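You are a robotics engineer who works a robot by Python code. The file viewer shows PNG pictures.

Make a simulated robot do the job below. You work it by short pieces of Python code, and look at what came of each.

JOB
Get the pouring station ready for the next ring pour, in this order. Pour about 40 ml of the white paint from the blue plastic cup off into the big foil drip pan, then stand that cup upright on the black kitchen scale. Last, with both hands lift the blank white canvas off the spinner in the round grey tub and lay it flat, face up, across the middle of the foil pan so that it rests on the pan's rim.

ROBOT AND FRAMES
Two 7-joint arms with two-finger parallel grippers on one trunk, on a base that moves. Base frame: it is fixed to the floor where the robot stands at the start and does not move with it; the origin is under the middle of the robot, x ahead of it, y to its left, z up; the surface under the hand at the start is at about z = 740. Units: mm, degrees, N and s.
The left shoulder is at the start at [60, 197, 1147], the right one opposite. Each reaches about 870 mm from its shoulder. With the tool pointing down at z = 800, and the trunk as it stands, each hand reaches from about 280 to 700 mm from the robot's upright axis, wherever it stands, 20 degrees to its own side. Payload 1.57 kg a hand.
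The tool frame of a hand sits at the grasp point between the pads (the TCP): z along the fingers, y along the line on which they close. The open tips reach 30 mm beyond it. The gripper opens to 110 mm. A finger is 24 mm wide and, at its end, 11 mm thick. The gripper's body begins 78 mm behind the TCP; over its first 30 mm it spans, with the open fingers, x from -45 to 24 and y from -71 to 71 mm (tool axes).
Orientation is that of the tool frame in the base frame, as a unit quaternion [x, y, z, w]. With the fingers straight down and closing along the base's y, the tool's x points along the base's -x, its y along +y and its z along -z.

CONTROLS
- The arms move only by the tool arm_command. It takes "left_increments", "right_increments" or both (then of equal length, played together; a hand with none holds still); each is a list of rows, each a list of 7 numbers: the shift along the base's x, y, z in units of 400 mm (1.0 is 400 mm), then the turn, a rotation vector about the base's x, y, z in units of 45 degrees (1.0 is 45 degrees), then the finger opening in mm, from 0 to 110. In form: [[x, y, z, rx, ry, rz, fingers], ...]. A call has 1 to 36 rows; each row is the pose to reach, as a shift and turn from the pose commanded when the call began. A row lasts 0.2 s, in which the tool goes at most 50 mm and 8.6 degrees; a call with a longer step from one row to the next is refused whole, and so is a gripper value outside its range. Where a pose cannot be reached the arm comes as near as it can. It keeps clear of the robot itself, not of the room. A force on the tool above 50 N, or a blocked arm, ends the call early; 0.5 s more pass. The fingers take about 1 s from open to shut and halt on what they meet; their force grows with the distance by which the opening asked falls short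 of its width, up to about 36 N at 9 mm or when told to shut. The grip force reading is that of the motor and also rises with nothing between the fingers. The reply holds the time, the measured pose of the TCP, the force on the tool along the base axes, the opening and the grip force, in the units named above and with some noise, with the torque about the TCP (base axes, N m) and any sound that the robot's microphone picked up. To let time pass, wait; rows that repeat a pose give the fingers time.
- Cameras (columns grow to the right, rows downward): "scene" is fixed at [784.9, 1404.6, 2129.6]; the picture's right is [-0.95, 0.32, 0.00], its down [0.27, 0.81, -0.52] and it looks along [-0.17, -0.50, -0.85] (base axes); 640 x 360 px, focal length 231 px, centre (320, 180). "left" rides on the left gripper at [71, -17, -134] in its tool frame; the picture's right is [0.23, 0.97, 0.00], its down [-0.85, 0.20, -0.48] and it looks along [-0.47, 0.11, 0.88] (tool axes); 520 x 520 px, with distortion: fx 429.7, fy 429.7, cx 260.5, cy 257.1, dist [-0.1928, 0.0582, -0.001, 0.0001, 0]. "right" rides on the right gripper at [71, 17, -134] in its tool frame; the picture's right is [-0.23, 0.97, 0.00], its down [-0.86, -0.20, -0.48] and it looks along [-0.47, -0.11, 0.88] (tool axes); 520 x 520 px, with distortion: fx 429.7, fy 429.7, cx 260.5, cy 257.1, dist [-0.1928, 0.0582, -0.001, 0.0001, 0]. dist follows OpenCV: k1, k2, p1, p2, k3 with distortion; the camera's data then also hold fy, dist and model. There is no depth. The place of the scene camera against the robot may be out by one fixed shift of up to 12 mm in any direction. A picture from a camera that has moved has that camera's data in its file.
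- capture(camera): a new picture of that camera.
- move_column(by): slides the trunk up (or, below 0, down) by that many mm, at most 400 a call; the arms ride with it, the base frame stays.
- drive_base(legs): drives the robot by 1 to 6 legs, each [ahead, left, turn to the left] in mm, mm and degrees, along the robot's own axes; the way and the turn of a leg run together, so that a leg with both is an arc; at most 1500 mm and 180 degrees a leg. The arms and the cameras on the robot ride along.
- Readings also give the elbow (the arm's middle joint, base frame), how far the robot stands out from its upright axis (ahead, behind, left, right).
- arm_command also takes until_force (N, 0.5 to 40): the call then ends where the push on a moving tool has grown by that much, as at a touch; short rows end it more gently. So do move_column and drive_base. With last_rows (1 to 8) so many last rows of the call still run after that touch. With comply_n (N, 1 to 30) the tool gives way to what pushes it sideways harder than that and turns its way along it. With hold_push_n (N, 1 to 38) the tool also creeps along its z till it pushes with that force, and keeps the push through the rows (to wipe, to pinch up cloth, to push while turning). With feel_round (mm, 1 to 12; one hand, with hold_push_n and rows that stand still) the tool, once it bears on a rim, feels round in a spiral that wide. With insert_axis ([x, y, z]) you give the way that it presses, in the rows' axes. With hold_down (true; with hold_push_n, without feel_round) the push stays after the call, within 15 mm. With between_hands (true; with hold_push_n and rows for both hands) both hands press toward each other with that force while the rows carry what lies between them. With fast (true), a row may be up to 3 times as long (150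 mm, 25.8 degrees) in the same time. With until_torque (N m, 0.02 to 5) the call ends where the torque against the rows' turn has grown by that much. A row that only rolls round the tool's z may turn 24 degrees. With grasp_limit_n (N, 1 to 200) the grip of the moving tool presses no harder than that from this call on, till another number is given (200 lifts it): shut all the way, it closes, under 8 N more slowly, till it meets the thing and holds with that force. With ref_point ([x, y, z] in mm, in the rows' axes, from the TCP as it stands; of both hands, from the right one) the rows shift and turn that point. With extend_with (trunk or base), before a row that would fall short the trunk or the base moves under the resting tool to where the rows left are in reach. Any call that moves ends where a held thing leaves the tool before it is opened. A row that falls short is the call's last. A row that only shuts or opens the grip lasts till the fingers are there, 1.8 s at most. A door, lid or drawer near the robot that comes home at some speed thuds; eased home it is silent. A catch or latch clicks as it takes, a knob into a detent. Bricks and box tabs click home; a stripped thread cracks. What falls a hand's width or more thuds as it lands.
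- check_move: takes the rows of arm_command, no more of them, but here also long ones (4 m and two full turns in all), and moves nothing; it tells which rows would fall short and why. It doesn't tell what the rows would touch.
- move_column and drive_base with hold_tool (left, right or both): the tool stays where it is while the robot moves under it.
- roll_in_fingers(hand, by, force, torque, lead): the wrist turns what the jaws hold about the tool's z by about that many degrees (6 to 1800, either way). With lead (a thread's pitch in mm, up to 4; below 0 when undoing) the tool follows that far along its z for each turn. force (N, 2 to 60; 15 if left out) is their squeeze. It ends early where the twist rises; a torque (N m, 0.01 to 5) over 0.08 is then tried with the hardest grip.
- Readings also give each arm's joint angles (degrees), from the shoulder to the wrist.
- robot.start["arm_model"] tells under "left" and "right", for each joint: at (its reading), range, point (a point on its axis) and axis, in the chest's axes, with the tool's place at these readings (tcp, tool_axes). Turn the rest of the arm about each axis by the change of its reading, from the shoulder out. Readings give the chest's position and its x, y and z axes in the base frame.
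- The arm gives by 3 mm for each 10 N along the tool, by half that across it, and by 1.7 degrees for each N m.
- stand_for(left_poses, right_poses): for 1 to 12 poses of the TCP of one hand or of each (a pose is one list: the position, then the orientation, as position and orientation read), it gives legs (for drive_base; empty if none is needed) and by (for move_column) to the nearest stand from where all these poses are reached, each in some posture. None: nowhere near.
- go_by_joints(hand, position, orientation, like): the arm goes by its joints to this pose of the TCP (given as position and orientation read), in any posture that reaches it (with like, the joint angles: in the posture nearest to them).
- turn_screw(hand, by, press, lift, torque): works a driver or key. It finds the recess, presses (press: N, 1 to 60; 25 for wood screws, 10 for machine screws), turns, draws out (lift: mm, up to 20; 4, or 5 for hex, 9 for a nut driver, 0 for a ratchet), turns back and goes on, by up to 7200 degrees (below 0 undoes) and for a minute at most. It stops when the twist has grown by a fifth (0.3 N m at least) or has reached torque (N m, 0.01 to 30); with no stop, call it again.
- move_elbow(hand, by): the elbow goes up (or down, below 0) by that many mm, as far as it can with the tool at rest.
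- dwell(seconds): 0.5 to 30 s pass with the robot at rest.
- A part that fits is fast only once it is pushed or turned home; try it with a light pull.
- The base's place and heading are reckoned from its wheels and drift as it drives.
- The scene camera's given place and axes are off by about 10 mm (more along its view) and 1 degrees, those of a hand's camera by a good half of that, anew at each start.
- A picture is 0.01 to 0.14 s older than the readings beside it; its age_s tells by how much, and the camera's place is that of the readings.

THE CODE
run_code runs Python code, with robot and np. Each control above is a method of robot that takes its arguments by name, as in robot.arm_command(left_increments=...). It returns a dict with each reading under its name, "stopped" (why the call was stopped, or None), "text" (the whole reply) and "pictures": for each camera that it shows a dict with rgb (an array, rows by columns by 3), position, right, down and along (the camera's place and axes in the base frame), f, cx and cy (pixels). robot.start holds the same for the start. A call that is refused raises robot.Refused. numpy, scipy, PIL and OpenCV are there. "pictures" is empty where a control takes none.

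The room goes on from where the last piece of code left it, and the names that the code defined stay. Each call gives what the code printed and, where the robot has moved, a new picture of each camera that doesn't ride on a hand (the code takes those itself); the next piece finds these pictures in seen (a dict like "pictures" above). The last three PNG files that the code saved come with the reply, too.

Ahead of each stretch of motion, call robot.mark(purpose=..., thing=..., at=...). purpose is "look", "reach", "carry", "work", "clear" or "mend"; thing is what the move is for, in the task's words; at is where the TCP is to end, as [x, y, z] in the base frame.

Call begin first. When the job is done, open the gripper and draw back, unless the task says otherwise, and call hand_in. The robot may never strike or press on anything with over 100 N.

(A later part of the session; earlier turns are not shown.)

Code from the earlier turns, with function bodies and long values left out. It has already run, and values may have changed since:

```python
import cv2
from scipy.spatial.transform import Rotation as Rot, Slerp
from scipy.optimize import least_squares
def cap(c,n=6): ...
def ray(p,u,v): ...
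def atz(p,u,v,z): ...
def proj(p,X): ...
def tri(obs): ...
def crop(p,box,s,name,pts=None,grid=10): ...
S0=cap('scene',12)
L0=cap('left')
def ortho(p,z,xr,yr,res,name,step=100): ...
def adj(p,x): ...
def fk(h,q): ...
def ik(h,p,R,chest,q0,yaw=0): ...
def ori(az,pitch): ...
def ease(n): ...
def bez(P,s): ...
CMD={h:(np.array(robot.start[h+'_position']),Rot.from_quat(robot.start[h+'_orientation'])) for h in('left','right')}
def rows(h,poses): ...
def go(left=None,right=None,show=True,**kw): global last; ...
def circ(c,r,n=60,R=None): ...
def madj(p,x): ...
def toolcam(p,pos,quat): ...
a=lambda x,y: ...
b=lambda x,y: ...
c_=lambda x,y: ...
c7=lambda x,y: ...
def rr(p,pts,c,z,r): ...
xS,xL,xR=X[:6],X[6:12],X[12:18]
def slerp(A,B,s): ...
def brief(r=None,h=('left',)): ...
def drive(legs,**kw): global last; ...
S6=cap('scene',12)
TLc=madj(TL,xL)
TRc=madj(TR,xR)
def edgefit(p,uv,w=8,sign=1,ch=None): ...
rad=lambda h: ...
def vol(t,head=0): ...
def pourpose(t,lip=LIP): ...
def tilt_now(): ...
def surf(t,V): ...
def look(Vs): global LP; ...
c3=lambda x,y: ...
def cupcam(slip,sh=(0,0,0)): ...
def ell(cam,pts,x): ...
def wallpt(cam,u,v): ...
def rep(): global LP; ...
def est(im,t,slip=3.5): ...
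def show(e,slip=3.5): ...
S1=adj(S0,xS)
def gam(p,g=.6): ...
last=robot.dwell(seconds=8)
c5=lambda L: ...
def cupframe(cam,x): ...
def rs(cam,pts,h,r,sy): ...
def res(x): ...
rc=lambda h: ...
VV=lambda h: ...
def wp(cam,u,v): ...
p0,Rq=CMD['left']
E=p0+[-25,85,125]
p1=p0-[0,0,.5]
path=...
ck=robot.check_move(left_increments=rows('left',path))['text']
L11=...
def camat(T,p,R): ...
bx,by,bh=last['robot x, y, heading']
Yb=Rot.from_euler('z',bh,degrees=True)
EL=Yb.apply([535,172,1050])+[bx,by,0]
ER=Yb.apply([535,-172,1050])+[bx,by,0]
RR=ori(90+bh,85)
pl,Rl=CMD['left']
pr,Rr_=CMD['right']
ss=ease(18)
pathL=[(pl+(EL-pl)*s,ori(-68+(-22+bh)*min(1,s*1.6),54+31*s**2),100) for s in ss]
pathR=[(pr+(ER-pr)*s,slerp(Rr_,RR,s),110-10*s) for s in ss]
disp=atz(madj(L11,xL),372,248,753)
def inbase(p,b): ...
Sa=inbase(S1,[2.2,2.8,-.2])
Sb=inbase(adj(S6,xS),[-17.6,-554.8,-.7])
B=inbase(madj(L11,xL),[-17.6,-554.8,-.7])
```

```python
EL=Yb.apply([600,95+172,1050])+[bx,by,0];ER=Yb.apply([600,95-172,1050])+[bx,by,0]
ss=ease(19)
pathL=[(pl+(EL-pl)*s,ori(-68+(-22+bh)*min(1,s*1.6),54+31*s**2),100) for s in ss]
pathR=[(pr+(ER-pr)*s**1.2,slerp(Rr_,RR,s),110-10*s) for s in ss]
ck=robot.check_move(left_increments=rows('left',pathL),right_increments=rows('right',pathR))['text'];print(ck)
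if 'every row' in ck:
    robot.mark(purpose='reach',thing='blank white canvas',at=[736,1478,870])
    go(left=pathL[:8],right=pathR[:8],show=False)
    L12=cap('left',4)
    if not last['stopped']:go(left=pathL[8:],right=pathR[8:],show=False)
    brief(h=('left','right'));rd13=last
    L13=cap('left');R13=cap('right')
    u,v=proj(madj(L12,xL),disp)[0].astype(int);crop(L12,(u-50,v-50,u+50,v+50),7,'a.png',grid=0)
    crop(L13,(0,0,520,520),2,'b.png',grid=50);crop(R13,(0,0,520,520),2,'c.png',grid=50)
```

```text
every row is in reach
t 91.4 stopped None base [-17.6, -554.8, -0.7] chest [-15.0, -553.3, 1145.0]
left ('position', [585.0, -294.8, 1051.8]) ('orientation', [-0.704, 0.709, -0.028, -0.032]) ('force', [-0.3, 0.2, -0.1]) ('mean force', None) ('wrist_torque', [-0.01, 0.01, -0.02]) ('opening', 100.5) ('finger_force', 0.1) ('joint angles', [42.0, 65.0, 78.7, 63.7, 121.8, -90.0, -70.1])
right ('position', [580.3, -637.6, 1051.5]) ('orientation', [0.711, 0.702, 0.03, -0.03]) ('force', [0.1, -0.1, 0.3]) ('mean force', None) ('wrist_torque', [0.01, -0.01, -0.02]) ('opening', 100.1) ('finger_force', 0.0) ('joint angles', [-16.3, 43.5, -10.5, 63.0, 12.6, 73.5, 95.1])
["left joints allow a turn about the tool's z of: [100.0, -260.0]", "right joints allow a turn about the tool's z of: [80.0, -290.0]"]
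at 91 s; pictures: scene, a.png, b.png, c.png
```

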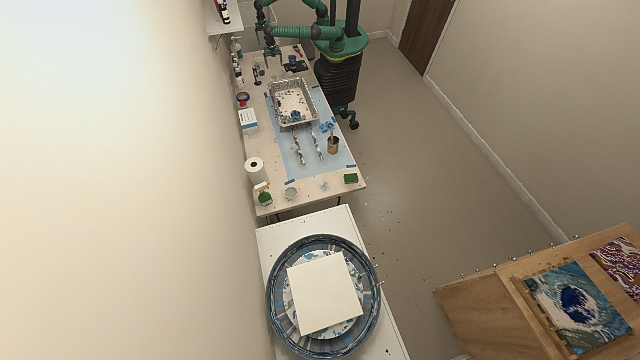

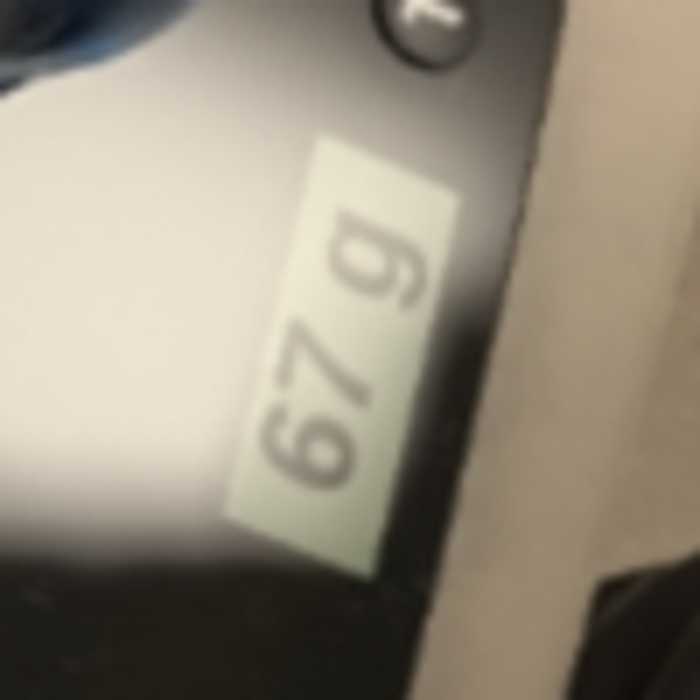

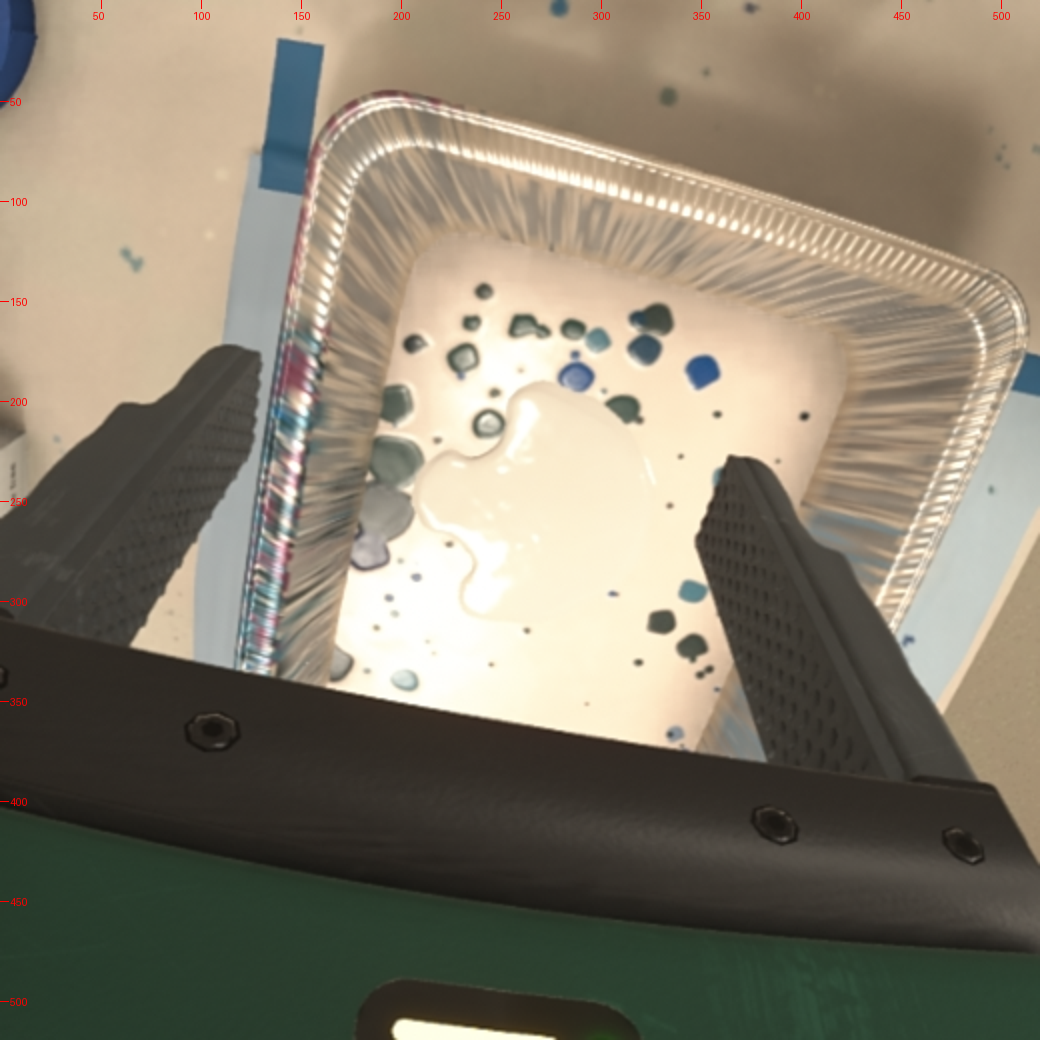

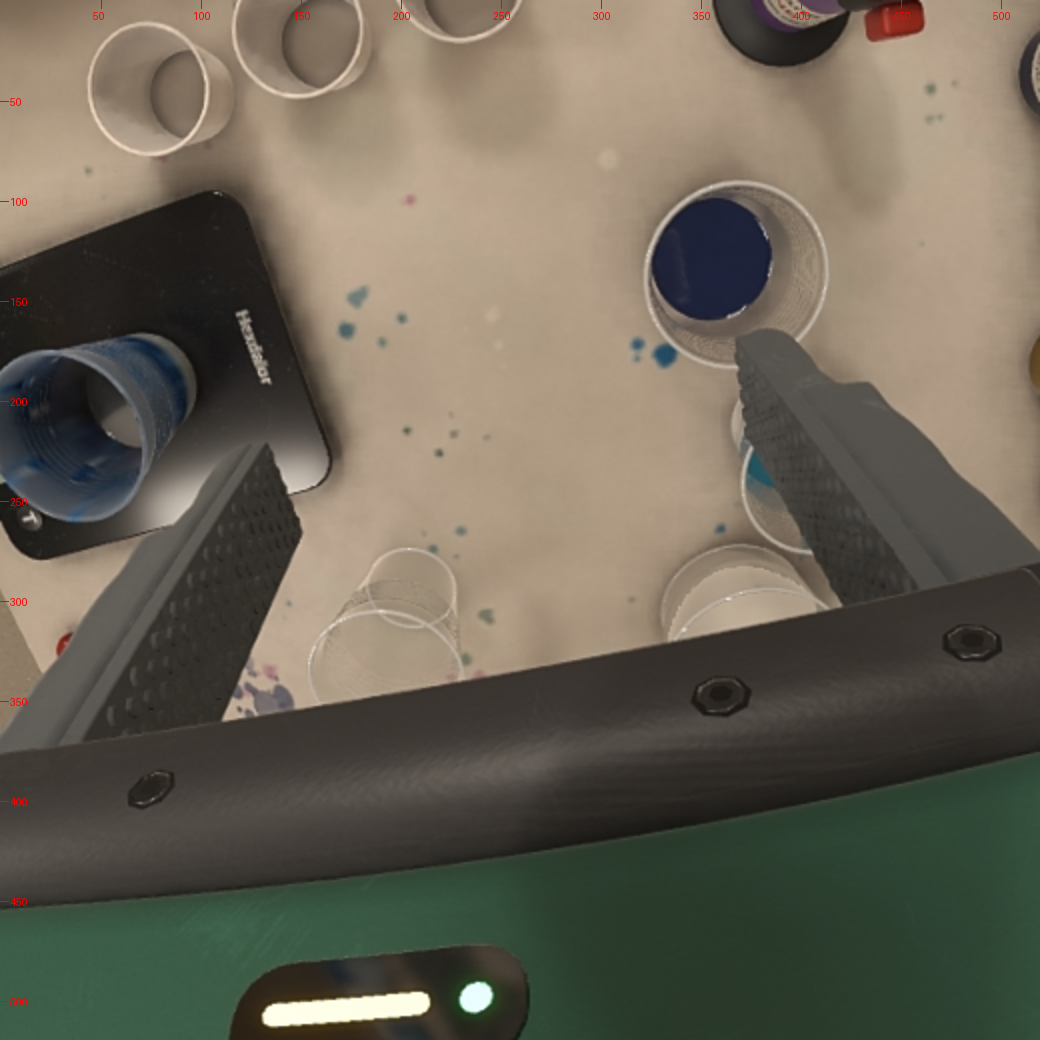

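```python
def leg(b0,b1):
    d=np.array(b1[:2],float)-b0[:2];th=np.radians((b0[2]+b1[2])/2)
    return [float(d[0]*np.cos(th)+d[1]*np.sin(th)),float(-d[0]*np.sin(th)+d[1]*np.cos(th)),float(b1[2]-b0[2])]
print(last['left_elbow'],last['stands out'])
drive([leg(last['robot x, y, heading'],[-30,790,-1.6])]);rd14=last
L14=cap('left');R14=cap('right');S14=cap('scene',8)
crop(L14,(0,0,520,520),2,'b.png',grid=50);crop(R14,(0,0,520,520),2,'c.png',grid=50);crop(S14,(240,70,520,360),4,'a.png',grid=20)
```

```text
[280.4, -197.6, 1269.7] [666.0, 294.0, 437.0, 279.0]
t 98.3 stopped None base [-45.4, 790.6, -0.9] chest [-41.5, 790.8, 1145.3]
left ('position', [560.7, 1049.0, 1049.7]) ('orientation', [-0.702, 0.711, -0.029, -0.032]) ('force', [-0.6, -0.2, -0.1]) ('mean force', None) ('wrist_torque', [0.04, 0.02, 0.01]) ('opening', 100.5) ('finger_force', 0.0) ('joint angles', [41.8, 65.0, 78.6, 63.7, 121.8, -89.9, -70.0])
right ('position', [555.1, 704.9, 1051.5]) ('orientation', [0.712, 0.701, 0.03, -0.031]) ('force', [-0.2, -0.1, -0.4]) ('mean force', None) ('wrist_torque', [-0.02, -0.01, -0.04]) ('opening', 100.1) ('finger_force', 0.0) ('joint angles', [-16.1, 43.4, -10.5, 63.2, 12.6, 73.4, 94.9])
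at 98 s; pictures: scene, b.png, c.png, a.png
```

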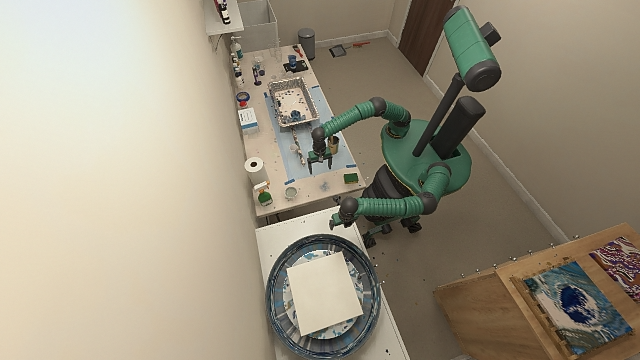

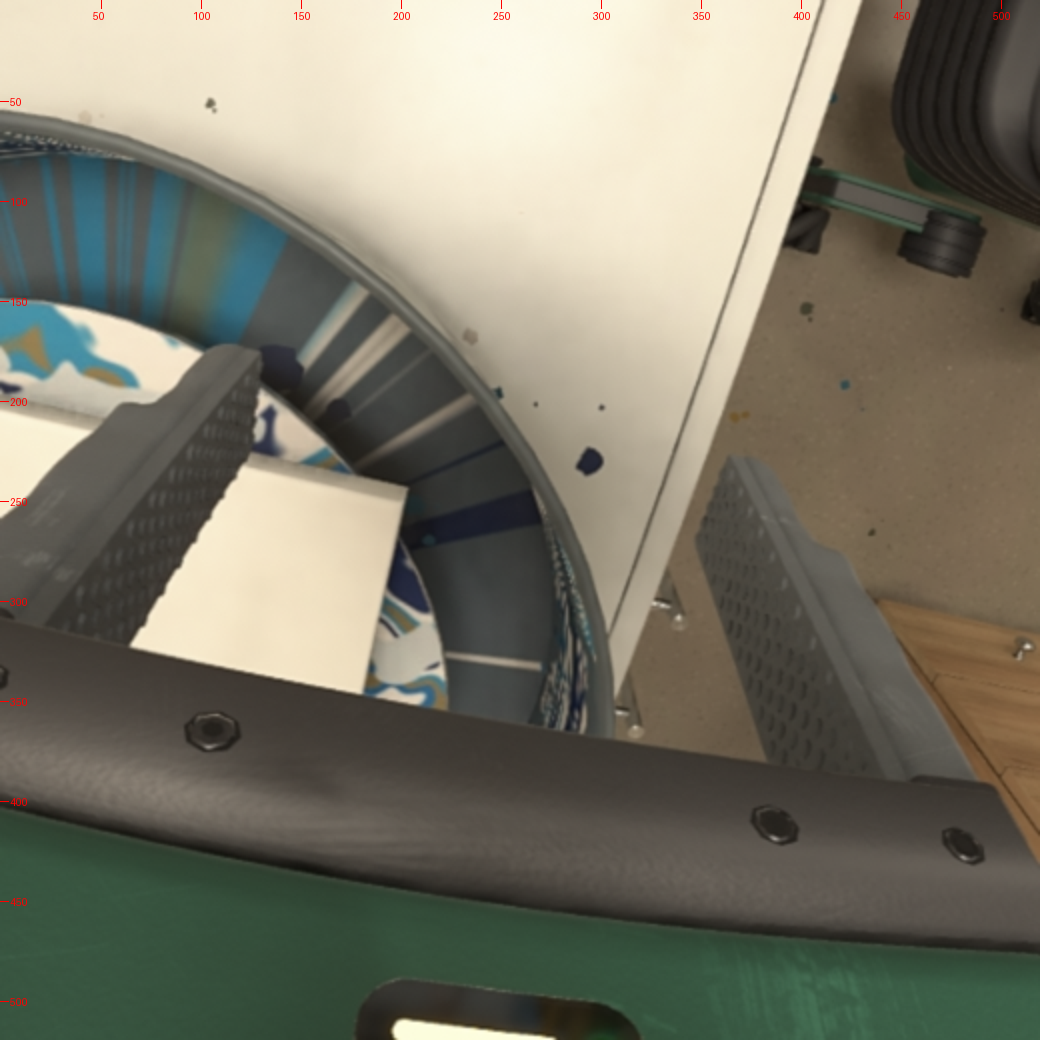

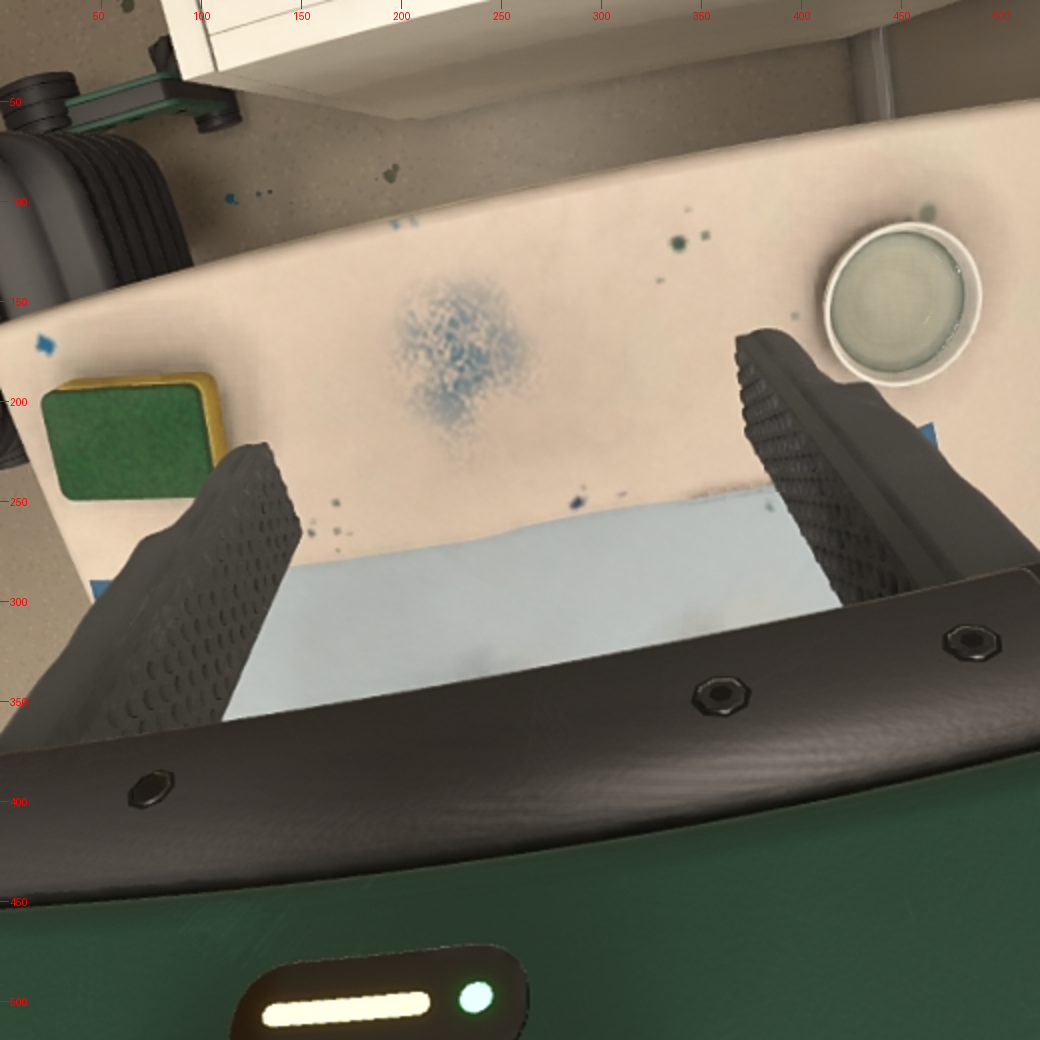

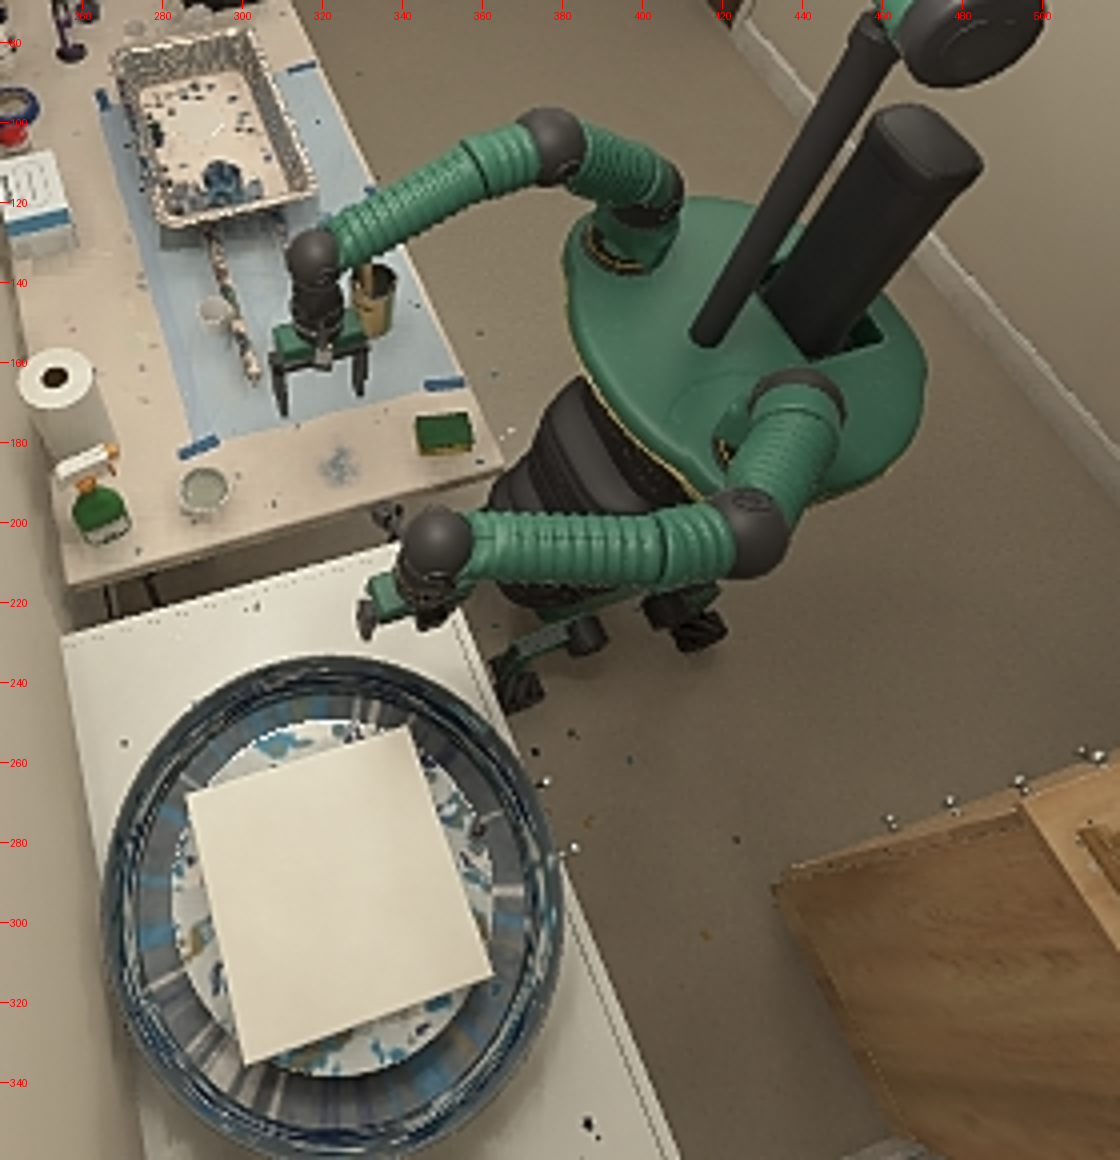

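```python
A=madj(L14,xL);B=madj(R14,xR);A0=madj(L0,xL)
print('drift: dot',atz(B,288,251,737.5),atz(A0,*b(1196,313),737.5))
print('dot2',atz(B,384.5,253.5,737.5),atz(A0,*b(1037,543),737.5))
print('dot3',atz(B,167.5,251,737.5),atz(A0,413,154.5,737.5))
print('caster',atz(S1,369.5,242,45),atz(S1,414,227,45),tri([(A,403,115),(B,83,27)]))
print('cab corner',tri([(B,91,40),(S1,347,203)]))
print('cab spot',tri([(A,105,52),(S1,303.5,221.5)]))
print('canvas corner',tri([(A,202.5,250.5),(S1,341.5,250.7)]))
print('handle',tri([(A,339,310),(S1,376,265)]),tri([(A,318,365),(S1,383,281)]))
print('chest foot',tri([(A,438,299),(S1,434,289)]),atz(A,438,299,0))
print('cab foot',atz(B,205,60,0),atz(B,200,59,100))
crop(A,(110,190,250,330),7,'a.png')
```

```text
drift: dot [550.  568.4 737.5] [551.6 591.8 737.5]
dot2 [659.4 538.4 737.5] [661.  565.1 737.5]
dot3 [413.5 601.8 737.5] [414.9 623.4 737.5]
caster [ 171.6 1006.6   45. ] [-281.7 1010.    45. ] (array([164.2, 995.8,  87.7]), [array([0.1, 0. ]), array([ 0. , -0.1])])
cab corner (array([400.9, 848.3, 714.8]), [array([ 0.5, -0.3]), array([ 0.1, -0.1])])
cab spot (array([698.4, 969.3, 881.8]), [array([-33.5, -41. ]), array([5.5, 2.9])])
canvas corner (array([ 574.4, 1150.3,  827.4]), [array([5.4, 3. ]), array([-1. ,  0.1])])
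handle (array([ 378.8, 1266.3,  674.9]), [array([0.6, 0.2]), array([-0.1,  0.1])]) (array([ 382.5, 1360.1,  684.1]), [array([1.4, 0.4]), array([-0.3,  0.2])])
chest foot (array([-192.6, 1528.3,   -4.4]), [array([-0.7,  0.1]), array([ 0.2, -0.2])]) [-192.2 1525.7    0. ]
cab foot [423.2 837.1   0. ] [424.7 836.3 100. ]
at 98 s; pictures: a.png
```

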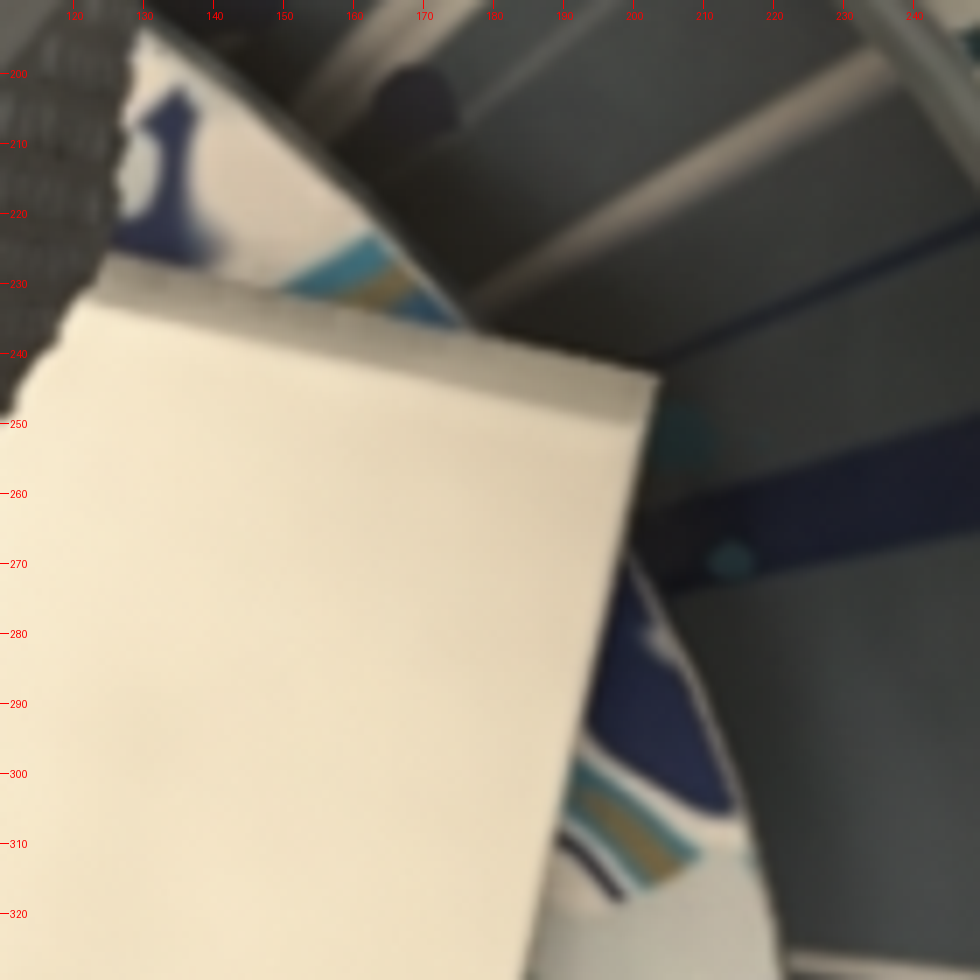

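```python
def ang(P,Q):d=Q-P;return (np.degrees(np.arctan2(d[1],d[0]))+45)%90-45
a1=ang(atz(A,431,0,715),atz(A,307,347,715));a2=ang(atz(B,0,162,737.5),atz(B,519,49,737.5));a3=ang(atz(A,0,198,825),atz(A,203.7,243.2,825))
print('room yaw in odo',a1,a2,a3,'scene',ang(atz(S1,365.7,185.5,737),atz(S1,256.5,216,737)),ang(atz(S1,347,203,715),atz(S1,409.5,359,715)))
yaw=np.mean([a1,a2]);dth=-1.4-yaw
Yd=Rot.from_euler('z',dth,degrees=True)
to_odo=lambda P:Yd.inv().apply(np.array(P,float)-[551.6,591.8,0])+[550,568.4,0]
tb=to_odo([108,1210,0]);print(tb,to_odo([731,1306,0]))
drive([leg(last['robot x, y, heading'],[tb[0],tb[1],yaw])]);rd15=last
L15=cap('left');R15=cap('right');S15=cap('scene',8)
crop(L15,(0,0,520,520),2,'b.png',grid=50);crop(R15,(0,0,520,520),2,'c.png',grid=50);crop(S15,(240,150,560,360),4,'a.png',grid=20)
```

```text
room yaw in odo -2.2577088070221407 -2.123544268297067 -1.4158781193265781 scene -1.2365236190116136 -1.4521807303831906
[ 115.  1192.7    0. ] [ 739.2 1280.1    0. ]
t 101.5 stopped None base [111.9, 1191.3, -2.0] chest [117.2, 1192.2, 1145.2]
left ('position', [723.6, 1437.8, 1050.3]) ('orientation', [-0.696, 0.717, -0.03, -0.032]) ('force', [0.5, 0.3, 0.2]) ('mean force', None) ('wrist_torque', [-0.02, 0.03, 0.01]) ('opening', 100.5) ('finger_force', 0.0) ('joint angles', [41.9, 65.0, 78.7, 63.7, 121.8, -89.9, -70.1])
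right ('position', [711.1, 1095.1, 1053.1]) ('orientation', [0.719, 0.694, 0.03, -0.029]) ('force', [0.5, -0.1, 0.6]) ('mean force', None) ('wrist_torque', [-0.01, -0.02, -0.03]) ('opening', 100.1) ('finger_force', 0.1) ('joint angles', [-16.3, 43.5, -10.5, 63.1, 12.6, 73.4, 95.1])
at 102 s; pictures: scene, b.png, c.png, a.png
```

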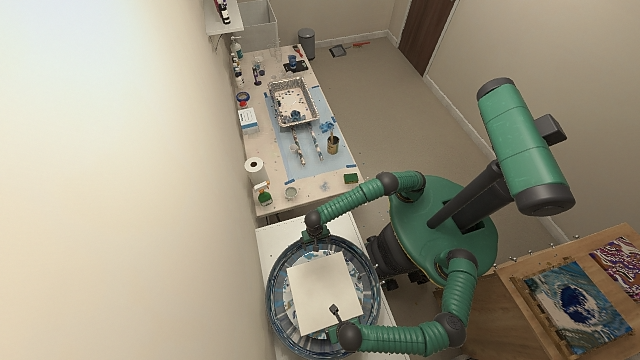

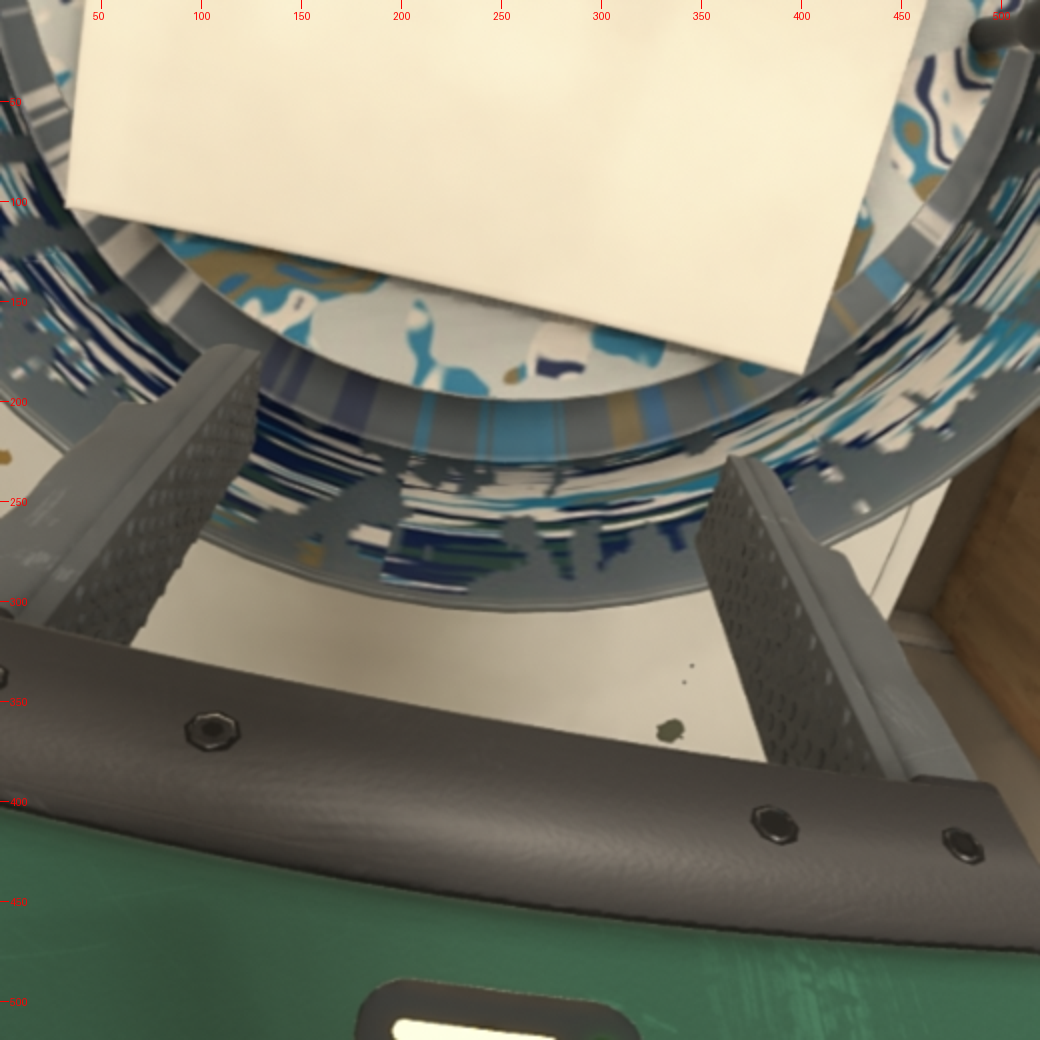

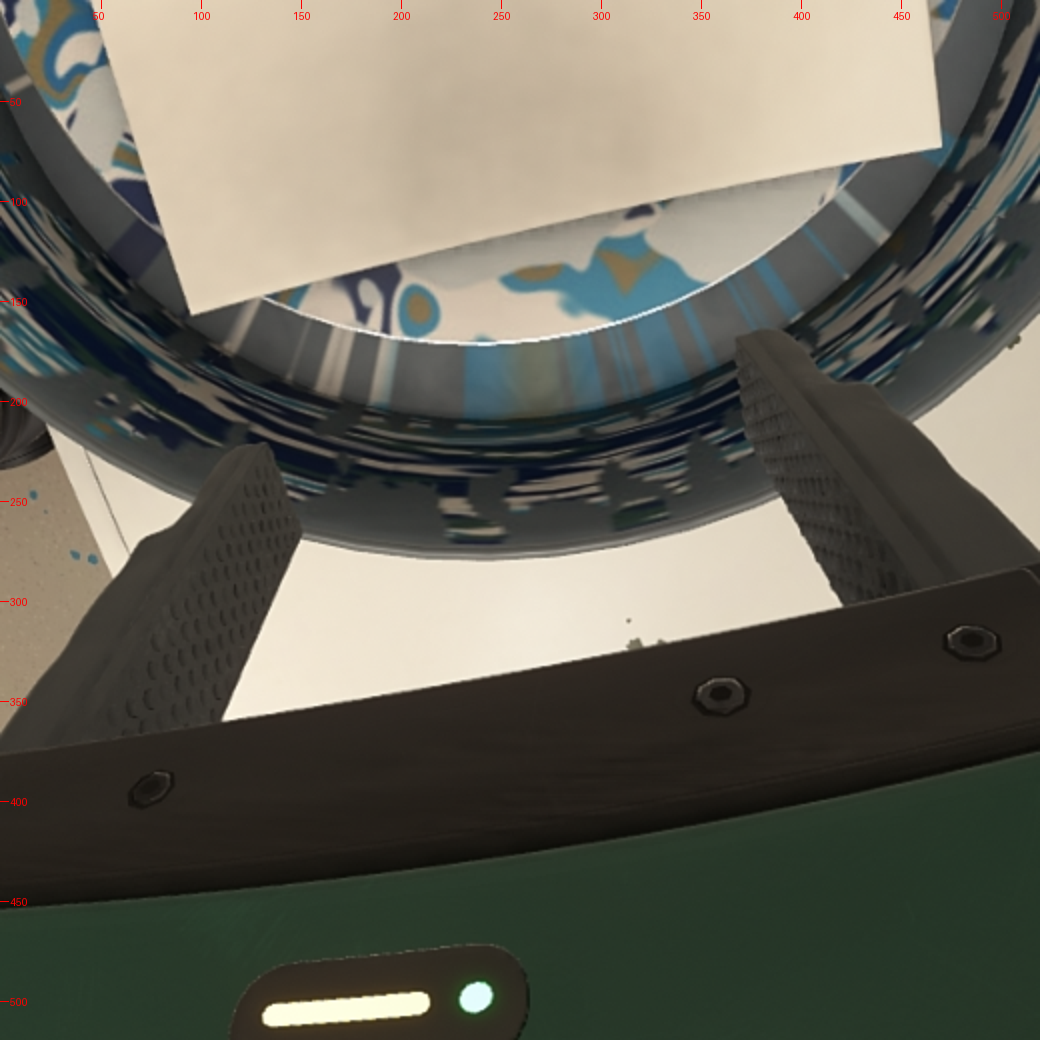

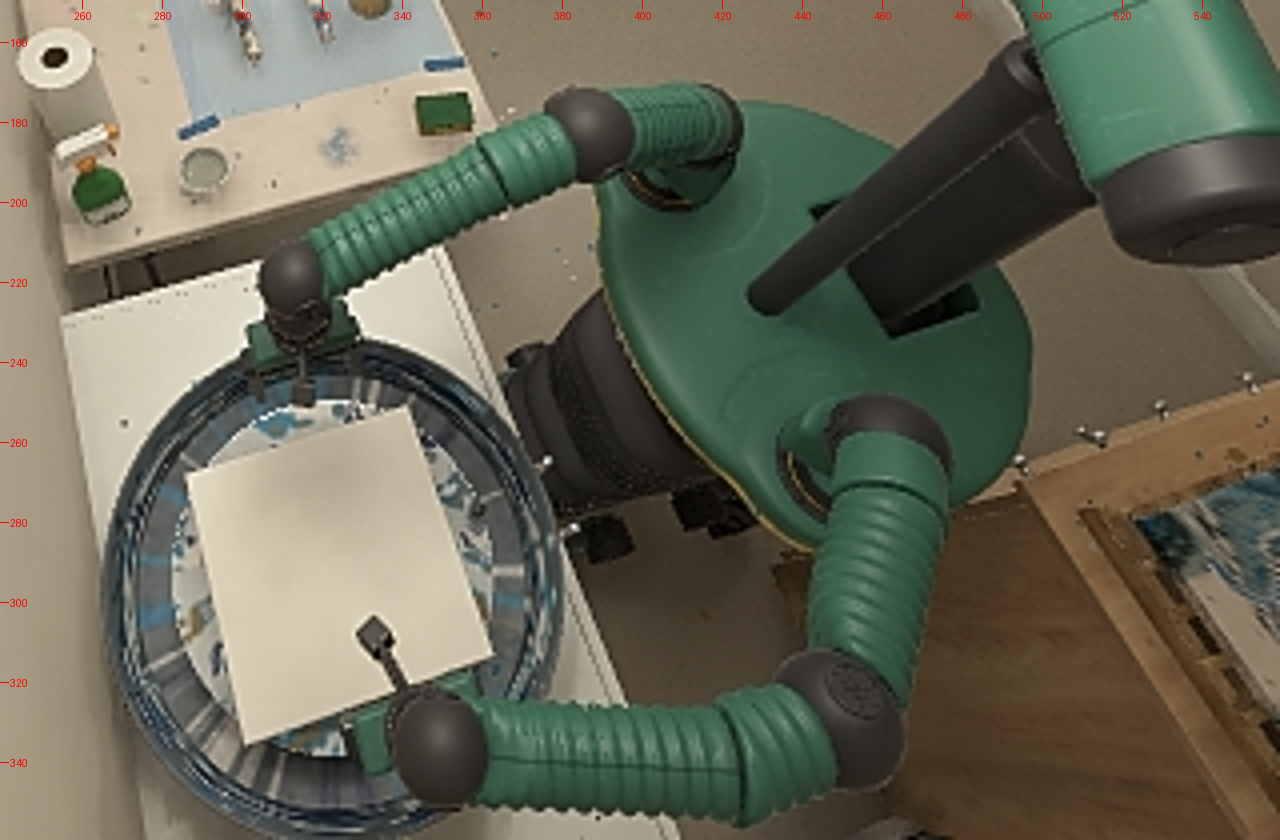

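```python
h2=lambda x,y:(x/2-.5,y/2-.5)
A=madj(L15,xL);B=madj(R15,xR)
cl=[h2(66,207),h2(803,375)];cr=[h2(942,147),h2(192,315)]
for z in(830,840,850,860,870):
    C=np.array([atz(A,*cl[0],z),atz(A,*cl[1],z),atz(B,*cr[1],z),atz(B,*cr[0],z)])
    print(z,C[:,:2].round(1).tolist(),np.linalg.norm(C-np.roll(C,-1,0),axis=1),C.mean(0),[round(ang(C[i],C[(i+1)%4]),1) for i in range(4)])
print('disc feat',tri([(A,*h2(911,131)),(B,*h2(35,10))]))
A14=madj(L14,xL)
print('corner',tri([(A14,202,250.5),(B,*cr[1])]))
print('disc arrow tip',tri([(A14,110+180/7-.5,190+88/7-.5),(B,*h2(378,327))]))
print('disc teal',tri([(A14,110+378/7-.5,190+235/7-.5),(B,*h2(298,308))]))
print('side height',[ (z,atz(A14,203.7,243.2,z)) for z in(830,840,850)],atz(A14,202,250.5,860))
rimL=[h2(*q) for q in[(540,611),(350,588),(205,540),(830,548),(950,481),(20,423)]];rimR=[h2(*q) for q in[(480,560),(310,541),(180,503),(50,427),(770,499),(1030,325)]]
o=least_squares(lambda x:rr(A,rimL,x[:2],x[2],x[3])+rr(B,rimR,x[:2],x[2],x[3]),[735,1280,880,285]);print('tub',o.x,o.fun)
dL=[h2(*q) for q in[(520,401),(350,366),(200,277),(680,374),(1000,70),(930,195),(30,5)]];dR=[h2(*q) for q in[(480,345),(300,313),(700,297),(830,203),(950,25),(70,153),(10,50)]]
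o=least_squares(lambda x:rr(A,dL,x[:2],x[2],x[3])+rr(B,dR,x[:2],x[2],x[3]),[735,1280,840,200]);print('disc',o.x,o.fun)
```

```text
830 [[908.8, 1429.7], [583.1, 1441.0], [569.1, 1128.6], [896.0, 1115.8]] [325.9 312.7 327.1 314.2] [ 739.3 1278.8  830. ] [np.float64(-2.0), np.float64(-2.6), np.float64(-2.2), np.float64(-2.3)]
840 [[904.0, 1428.2], [587.3, 1439.2], [573.6, 1129.3], [891.5, 1116.8]] [316.9 310.2 318.1 311.6] [ 739.1 1278.4  840. ] [np.float64(-2.0), np.float64(-2.5), np.float64(-2.2), np.float64(-2.3)]
850 [[899.1, 1426.7], [591.4, 1437.3], [578.0, 1130.0], [886.9, 1117.9]] [307.9 307.7 309.1 309.1] [ 738.9 1278.   850. ] [np.float64(-2.0), np.float64(-2.5), np.float64(-2.2), np.float64(-2.3)]
860 [[894.3, 1425.2], [595.6, 1435.5], [582.5, 1130.7], [882.4, 1118.9]] [298.9 305.1 300.1 306.5] [ 738.7 1277.6  860. ] [np.float64(-2.0), np.float64(-2.5), np.float64(-2.2), np.float64(-2.2)]
870 [[889.4, 1423.7], [599.8, 1433.7], [587.0, 1131.4], [877.9, 1120.0]] [289.9 302.6 291.1 303.9] [ 738.5 1277.2  870. ] [np.float64(-2.0), np.float64(-2.4), np.float64(-2.2), np.float64(-2.2)]
disc feat (array([ 494.5, 1310.9,  694.1]), [array([9.6, 1.6]), array([ 9.4, -3.5])])
corner (array([ 581.1, 1132.1,  860.8]), [array([-1.5, -2.1]), array([-2.5, -1. ])])
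disc arrow tip (array([ 646.9, 1105.4,  844.8]), [array([-3.7, -4.4]), array([-5.4, -2.4])])
disc teal (array([ 618.8, 1120.8,  844.4]), [array([-1.8, -2.4]), array([-2.9, -1.2])])
side height [(830, array([ 580. , 1139.9,  830. ])), (840, array([ 579.8, 1135.7,  840. ])), (850, array([ 579.5, 1131.4,  850. ]))] [ 579.6 1134.   860. ]
tub [ 739.6 1276.4  899.5  269.8] [ 0.1 -0.7  0.4 -0.3 -1.   1.4  0.5  0.2  1.7 -0.4 -0.9 -1. ]
disc [ 738.8 1276.9  834.4  202.3] [ 1.   0.5  0.7 -1.1 -2.6 -2.4  0.3 -0.6 -0.8  1.1 -0.3 -1.4  3.3  2.3]
at 102 s; pictures: none, as the robot has not moved
```

```python
CV=np.array([738.8,1277.9,0]);CY=-2.2
def pair(c,yaw,half,z,g=100):
    Y=Rot.from_euler('z',yaw,degrees=True);c=np.array([c[0],c[1],0.])
    return (c+Y.apply([0,half,z]),ori(-90+yaw,85),g),(c+Y.apply([0,-half,z]),ori(90+yaw,85),g)
def sync():
    for h in CMD:CMD[h]=(np.array(last[h+'_position']),Rot.from_quat(last[h+'_orientation']))
def line(h,T,ss):
    p,R=CMD[h];return [(p+(T[0]-p)*s,slerp(R,T[1],s),T[2]) for s in ss]
sync()
TLp,TRp=pair(CV,CY,176,895);GL,GR=pair(CV,CY,166,871)
robot.mark(purpose='reach',thing='blank white canvas',at=GR[0].tolist())
pL=line('left',TLp,ease(10));pR=line('right',TRp,ease(10))
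ck=robot.check_move(left_increments=rows('left',pL+[GL]),right_increments=rows('right',pR+[GR]))['text'];print(ck)
if 'every row' in ck:
    go(left=pL,right=pR,show=False);brief(h=('left','right'));rd16=last
    L16=cap('left');R16=cap('right')
    crop(L16,(0,0,520,520),2,'b.png',grid=50);crop(R16,(0,0,520,520),2,'c.png',grid=50)
print(TLp[0],TRp[0])
```

```text
every row is in reach
t 104.1 stopped None base [111.9, 1191.0, -2.0] chest [118.7, 1190.6, 1144.9]
left ('position', [744.6, 1453.8, 894.0]) ('orientation', [-0.692, 0.72, -0.032, -0.033]) ('force', [-0.5, -0.4, 0.9]) ('mean force', None) ('wrist_torque', [0.05, -0.02, -0.01]) ('opening', 100.5) ('finger_force', 0.0) ('joint angles', [40.2, 79.5, 70.6, 62.2, 113.6, -76.5, -73.2])
right ('position', [731.9, 1101.1, 894.3]) ('orientation', [0.719, 0.694, 0.031, -0.03]) ('force', [0.3, -0.3, -0.1]) ('mean force', None) ('wrist_torque', [-0.01, 0.0, -0.02]) ('opening', 100.1) ('finger_force', 0.1) ('joint angles', [-15.5, 60.0, -8.9, 62.2, 14.8, 57.9, 93.2])
["left joints allow a turn about the tool's z of: [100.0, -260.0]", "right joints allow a turn about the tool's z of: [90.0, -300.0]"]
[ 745.6 1453.8  895. ] [ 732. 1102.  895.]
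at 104 s; pictures: scene, b.png, c.png
```

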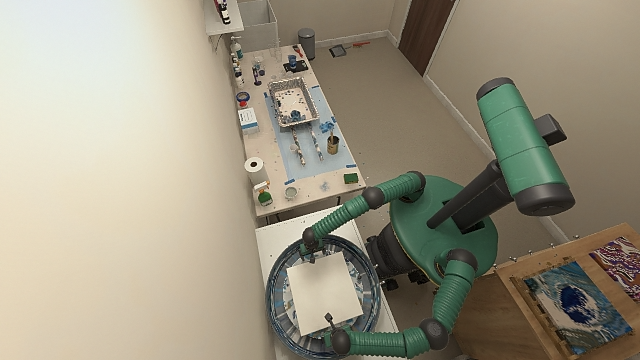

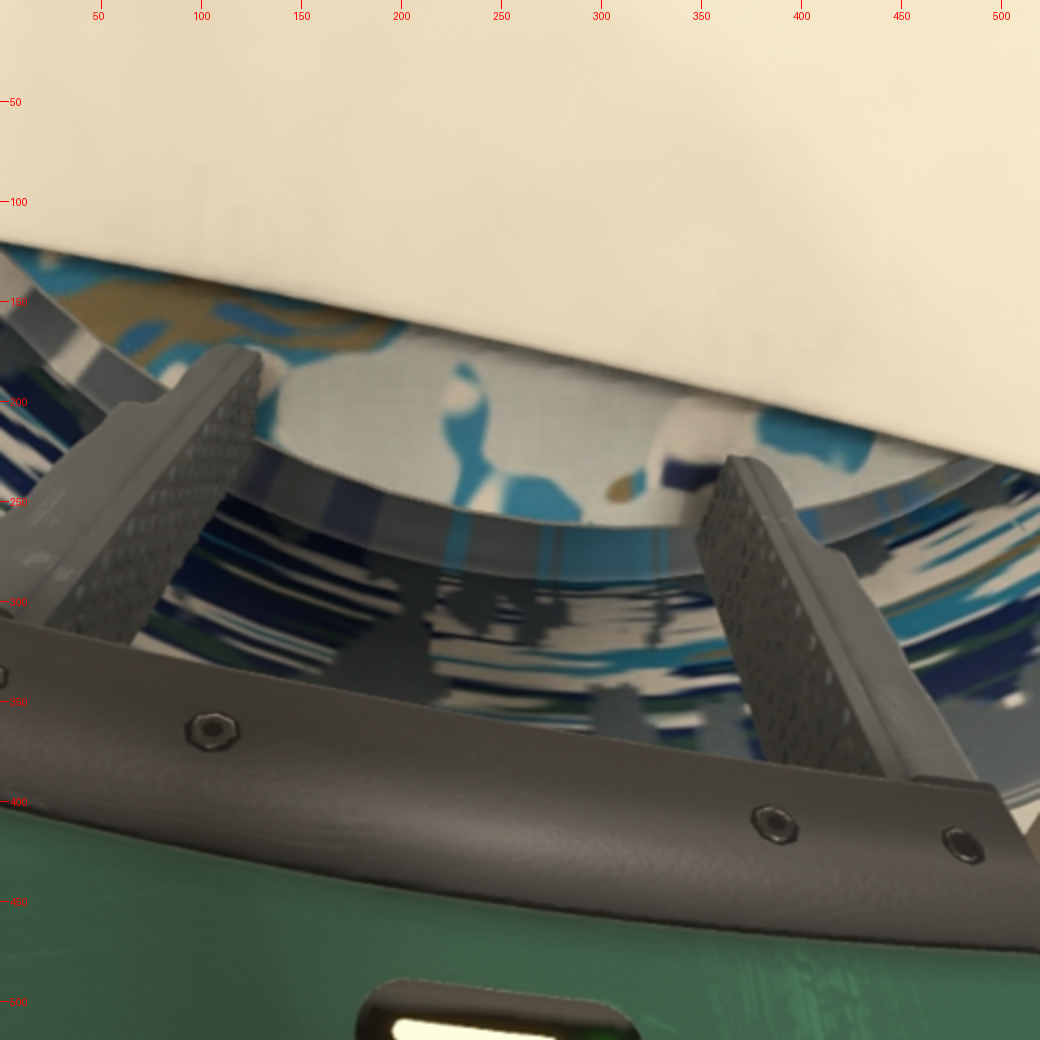

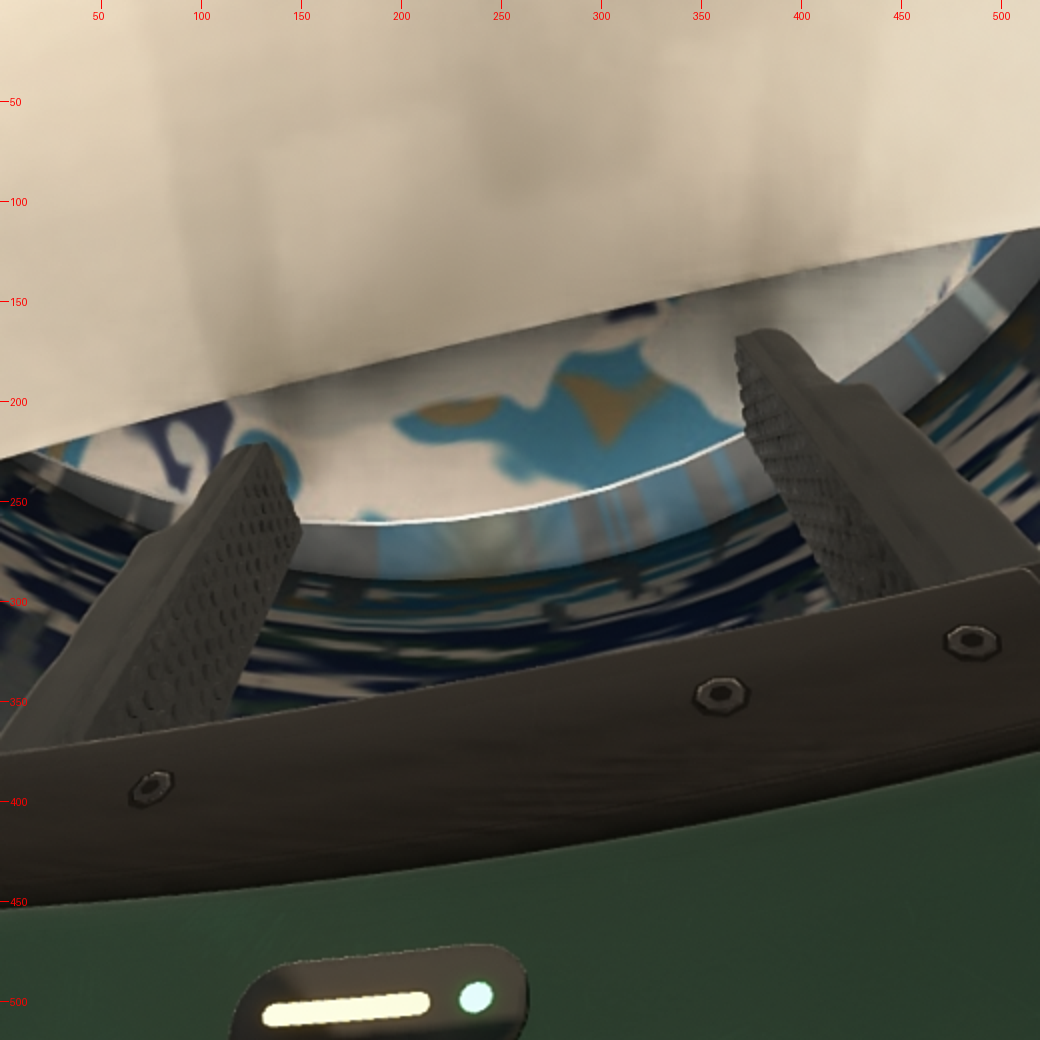

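```python
A2=madj(L16,xL);B2=madj(R16,xR)
def orth(p,z,xs,ys):
    Xg,Yg=np.meshgrid(xs,ys);P=Rot.from_euler('z',CY,degrees=True).apply(np.c_[Xg.ravel(),Yg.ravel(),np.full(Xg.size,z)])+CV
    uv=proj(p,P).astype(np.float32);return cv2.remap(p['rgb'],uv[:,0].reshape(Xg.shape),uv[:,1].reshape(Xg.shape),cv2.INTER_CUBIC)
for nm,P1,P2,pts in(('L',A,A2,[(145,335),(465,420),(620,487),(830,450),(545,495)]),('R',B,B2,[(175,450),(450,415),(610,410),(520,455)])):
    M=[]
    for q in pts:
        c=Rot.from_euler('z',-CY,degrees=True).apply(atz(P2,*h2(*q),837)-CV)
        t=orth(P2,837,c[0]+np.arange(-8,8.01,.2),c[1]+np.arange(-6,6.01,.2));s=orth(P1,837,c[0]+np.arange(-13,13.01,.2),c[1]+np.arange(-11,11.01,.2))
        m=cv2.matchTemplate(s,t,cv2.TM_CCOEFF_NORMED);_,mx,_,l=cv2.minMaxLoc(m)
        c1=c+[l[0]*.2-5,l[1]*.2-5,0];u=proj(P1,Rot.from_euler('z',CY,degrees=True).apply(c1)+CV)[0]
        print(nm,c,round(mx,2),c1-c,tri([(P1,*u),(P2,*h2(*q))])[0]);M.append((u,h2(*q)))
    o=least_squares(lambda x:np.concatenate([(atz(P1,*u,x[0])-atz(P2,*v,x[0]))[:2]-x[1:] for u,v in M]),[837,0,0]);print(o.x)
loc=lambda P:Rot.from_euler('z',-CY,degrees=True).apply(P-CV)
for z in(850,854,858):print(z,[loc(atz(A2,*h2(*q),z)) for q in((5,241),(520,345),(1035,473))],[loc(atz(B2,*h2(*q),z)) for q in((5,458),(520,329),(1035,228))])
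```

```text
L [ 84.4 174.5 837. ] 0.99 [ 0.4 -0.8  0. ] [ 829.7 1448.4  838. ]
L [  4.4 178.9 837. ] 1.0 [ 1.  -0.8  0. ] [ 750.4 1453.1  848.1]
L [-37.1 187.4 837. ] 0.99 [ 1.4 -0.8  0. ] [ 710.8 1463.5  845.3]
L [-87.1 165.4 837. ] 1.0 [ 1.8 -0.6  0. ] [ 661.4 1444.6  843.8]
L [-19.2 193.7 837. ] 1.0 [ 1.4 -0.8  0. ] [ 728.3 1468.7  846.1]
[840.8   0.8  -0.4]
R [ -86.8 -165.5  837. ] 1.0 [ 0.8 -0.8  0. ] [ 646.7 1115.6  838.4]
R [ -15.4 -172.9  837. ] 0.98 [ 0.8 -1.   0. ] [ 717.1 1105.1  836.4]
R [  22.7 -180.2  837. ] 0.99 [ 0.4 -0.6  0. ] [ 754.8 1096.1  834.5]
R [  -1.2 -186.7  837. ] 0.99 [ 0.4 -0.6  0. ] [ 730.6 1090.7  835.6]
[838.9   0.3  -1. ]
850 [array([114.5, 155.6, 850. ]), array([ -3.4, 155.2, 850. ]), array([-137.3,  154.8,  850. ])] [array([-125.7, -153.6,  850. ]), array([   6.7, -153.6,  850. ]), array([ 124.1, -154. ,  850. ])]
854 [array([112.2, 154.7, 854. ]), array([ -3.1, 154.3, 854. ]), array([-134.1,  153.9,  854. ])] [array([-122.7, -152.8,  854. ]), array([   7. , -152.9,  854. ]), array([ 121.8, -153.3,  854. ])]
858 [array([110. , 153.9, 858. ]), array([ -2.8, 153.5, 858. ]), array([-131. ,  153.1,  858. ])] [array([-119.6, -152.1,  858. ]), array([   7.2, -152.1,  858. ]), array([ 119.6, -152.5,  858. ])]
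at 104 s; pictures: none, as the robot has not moved
```

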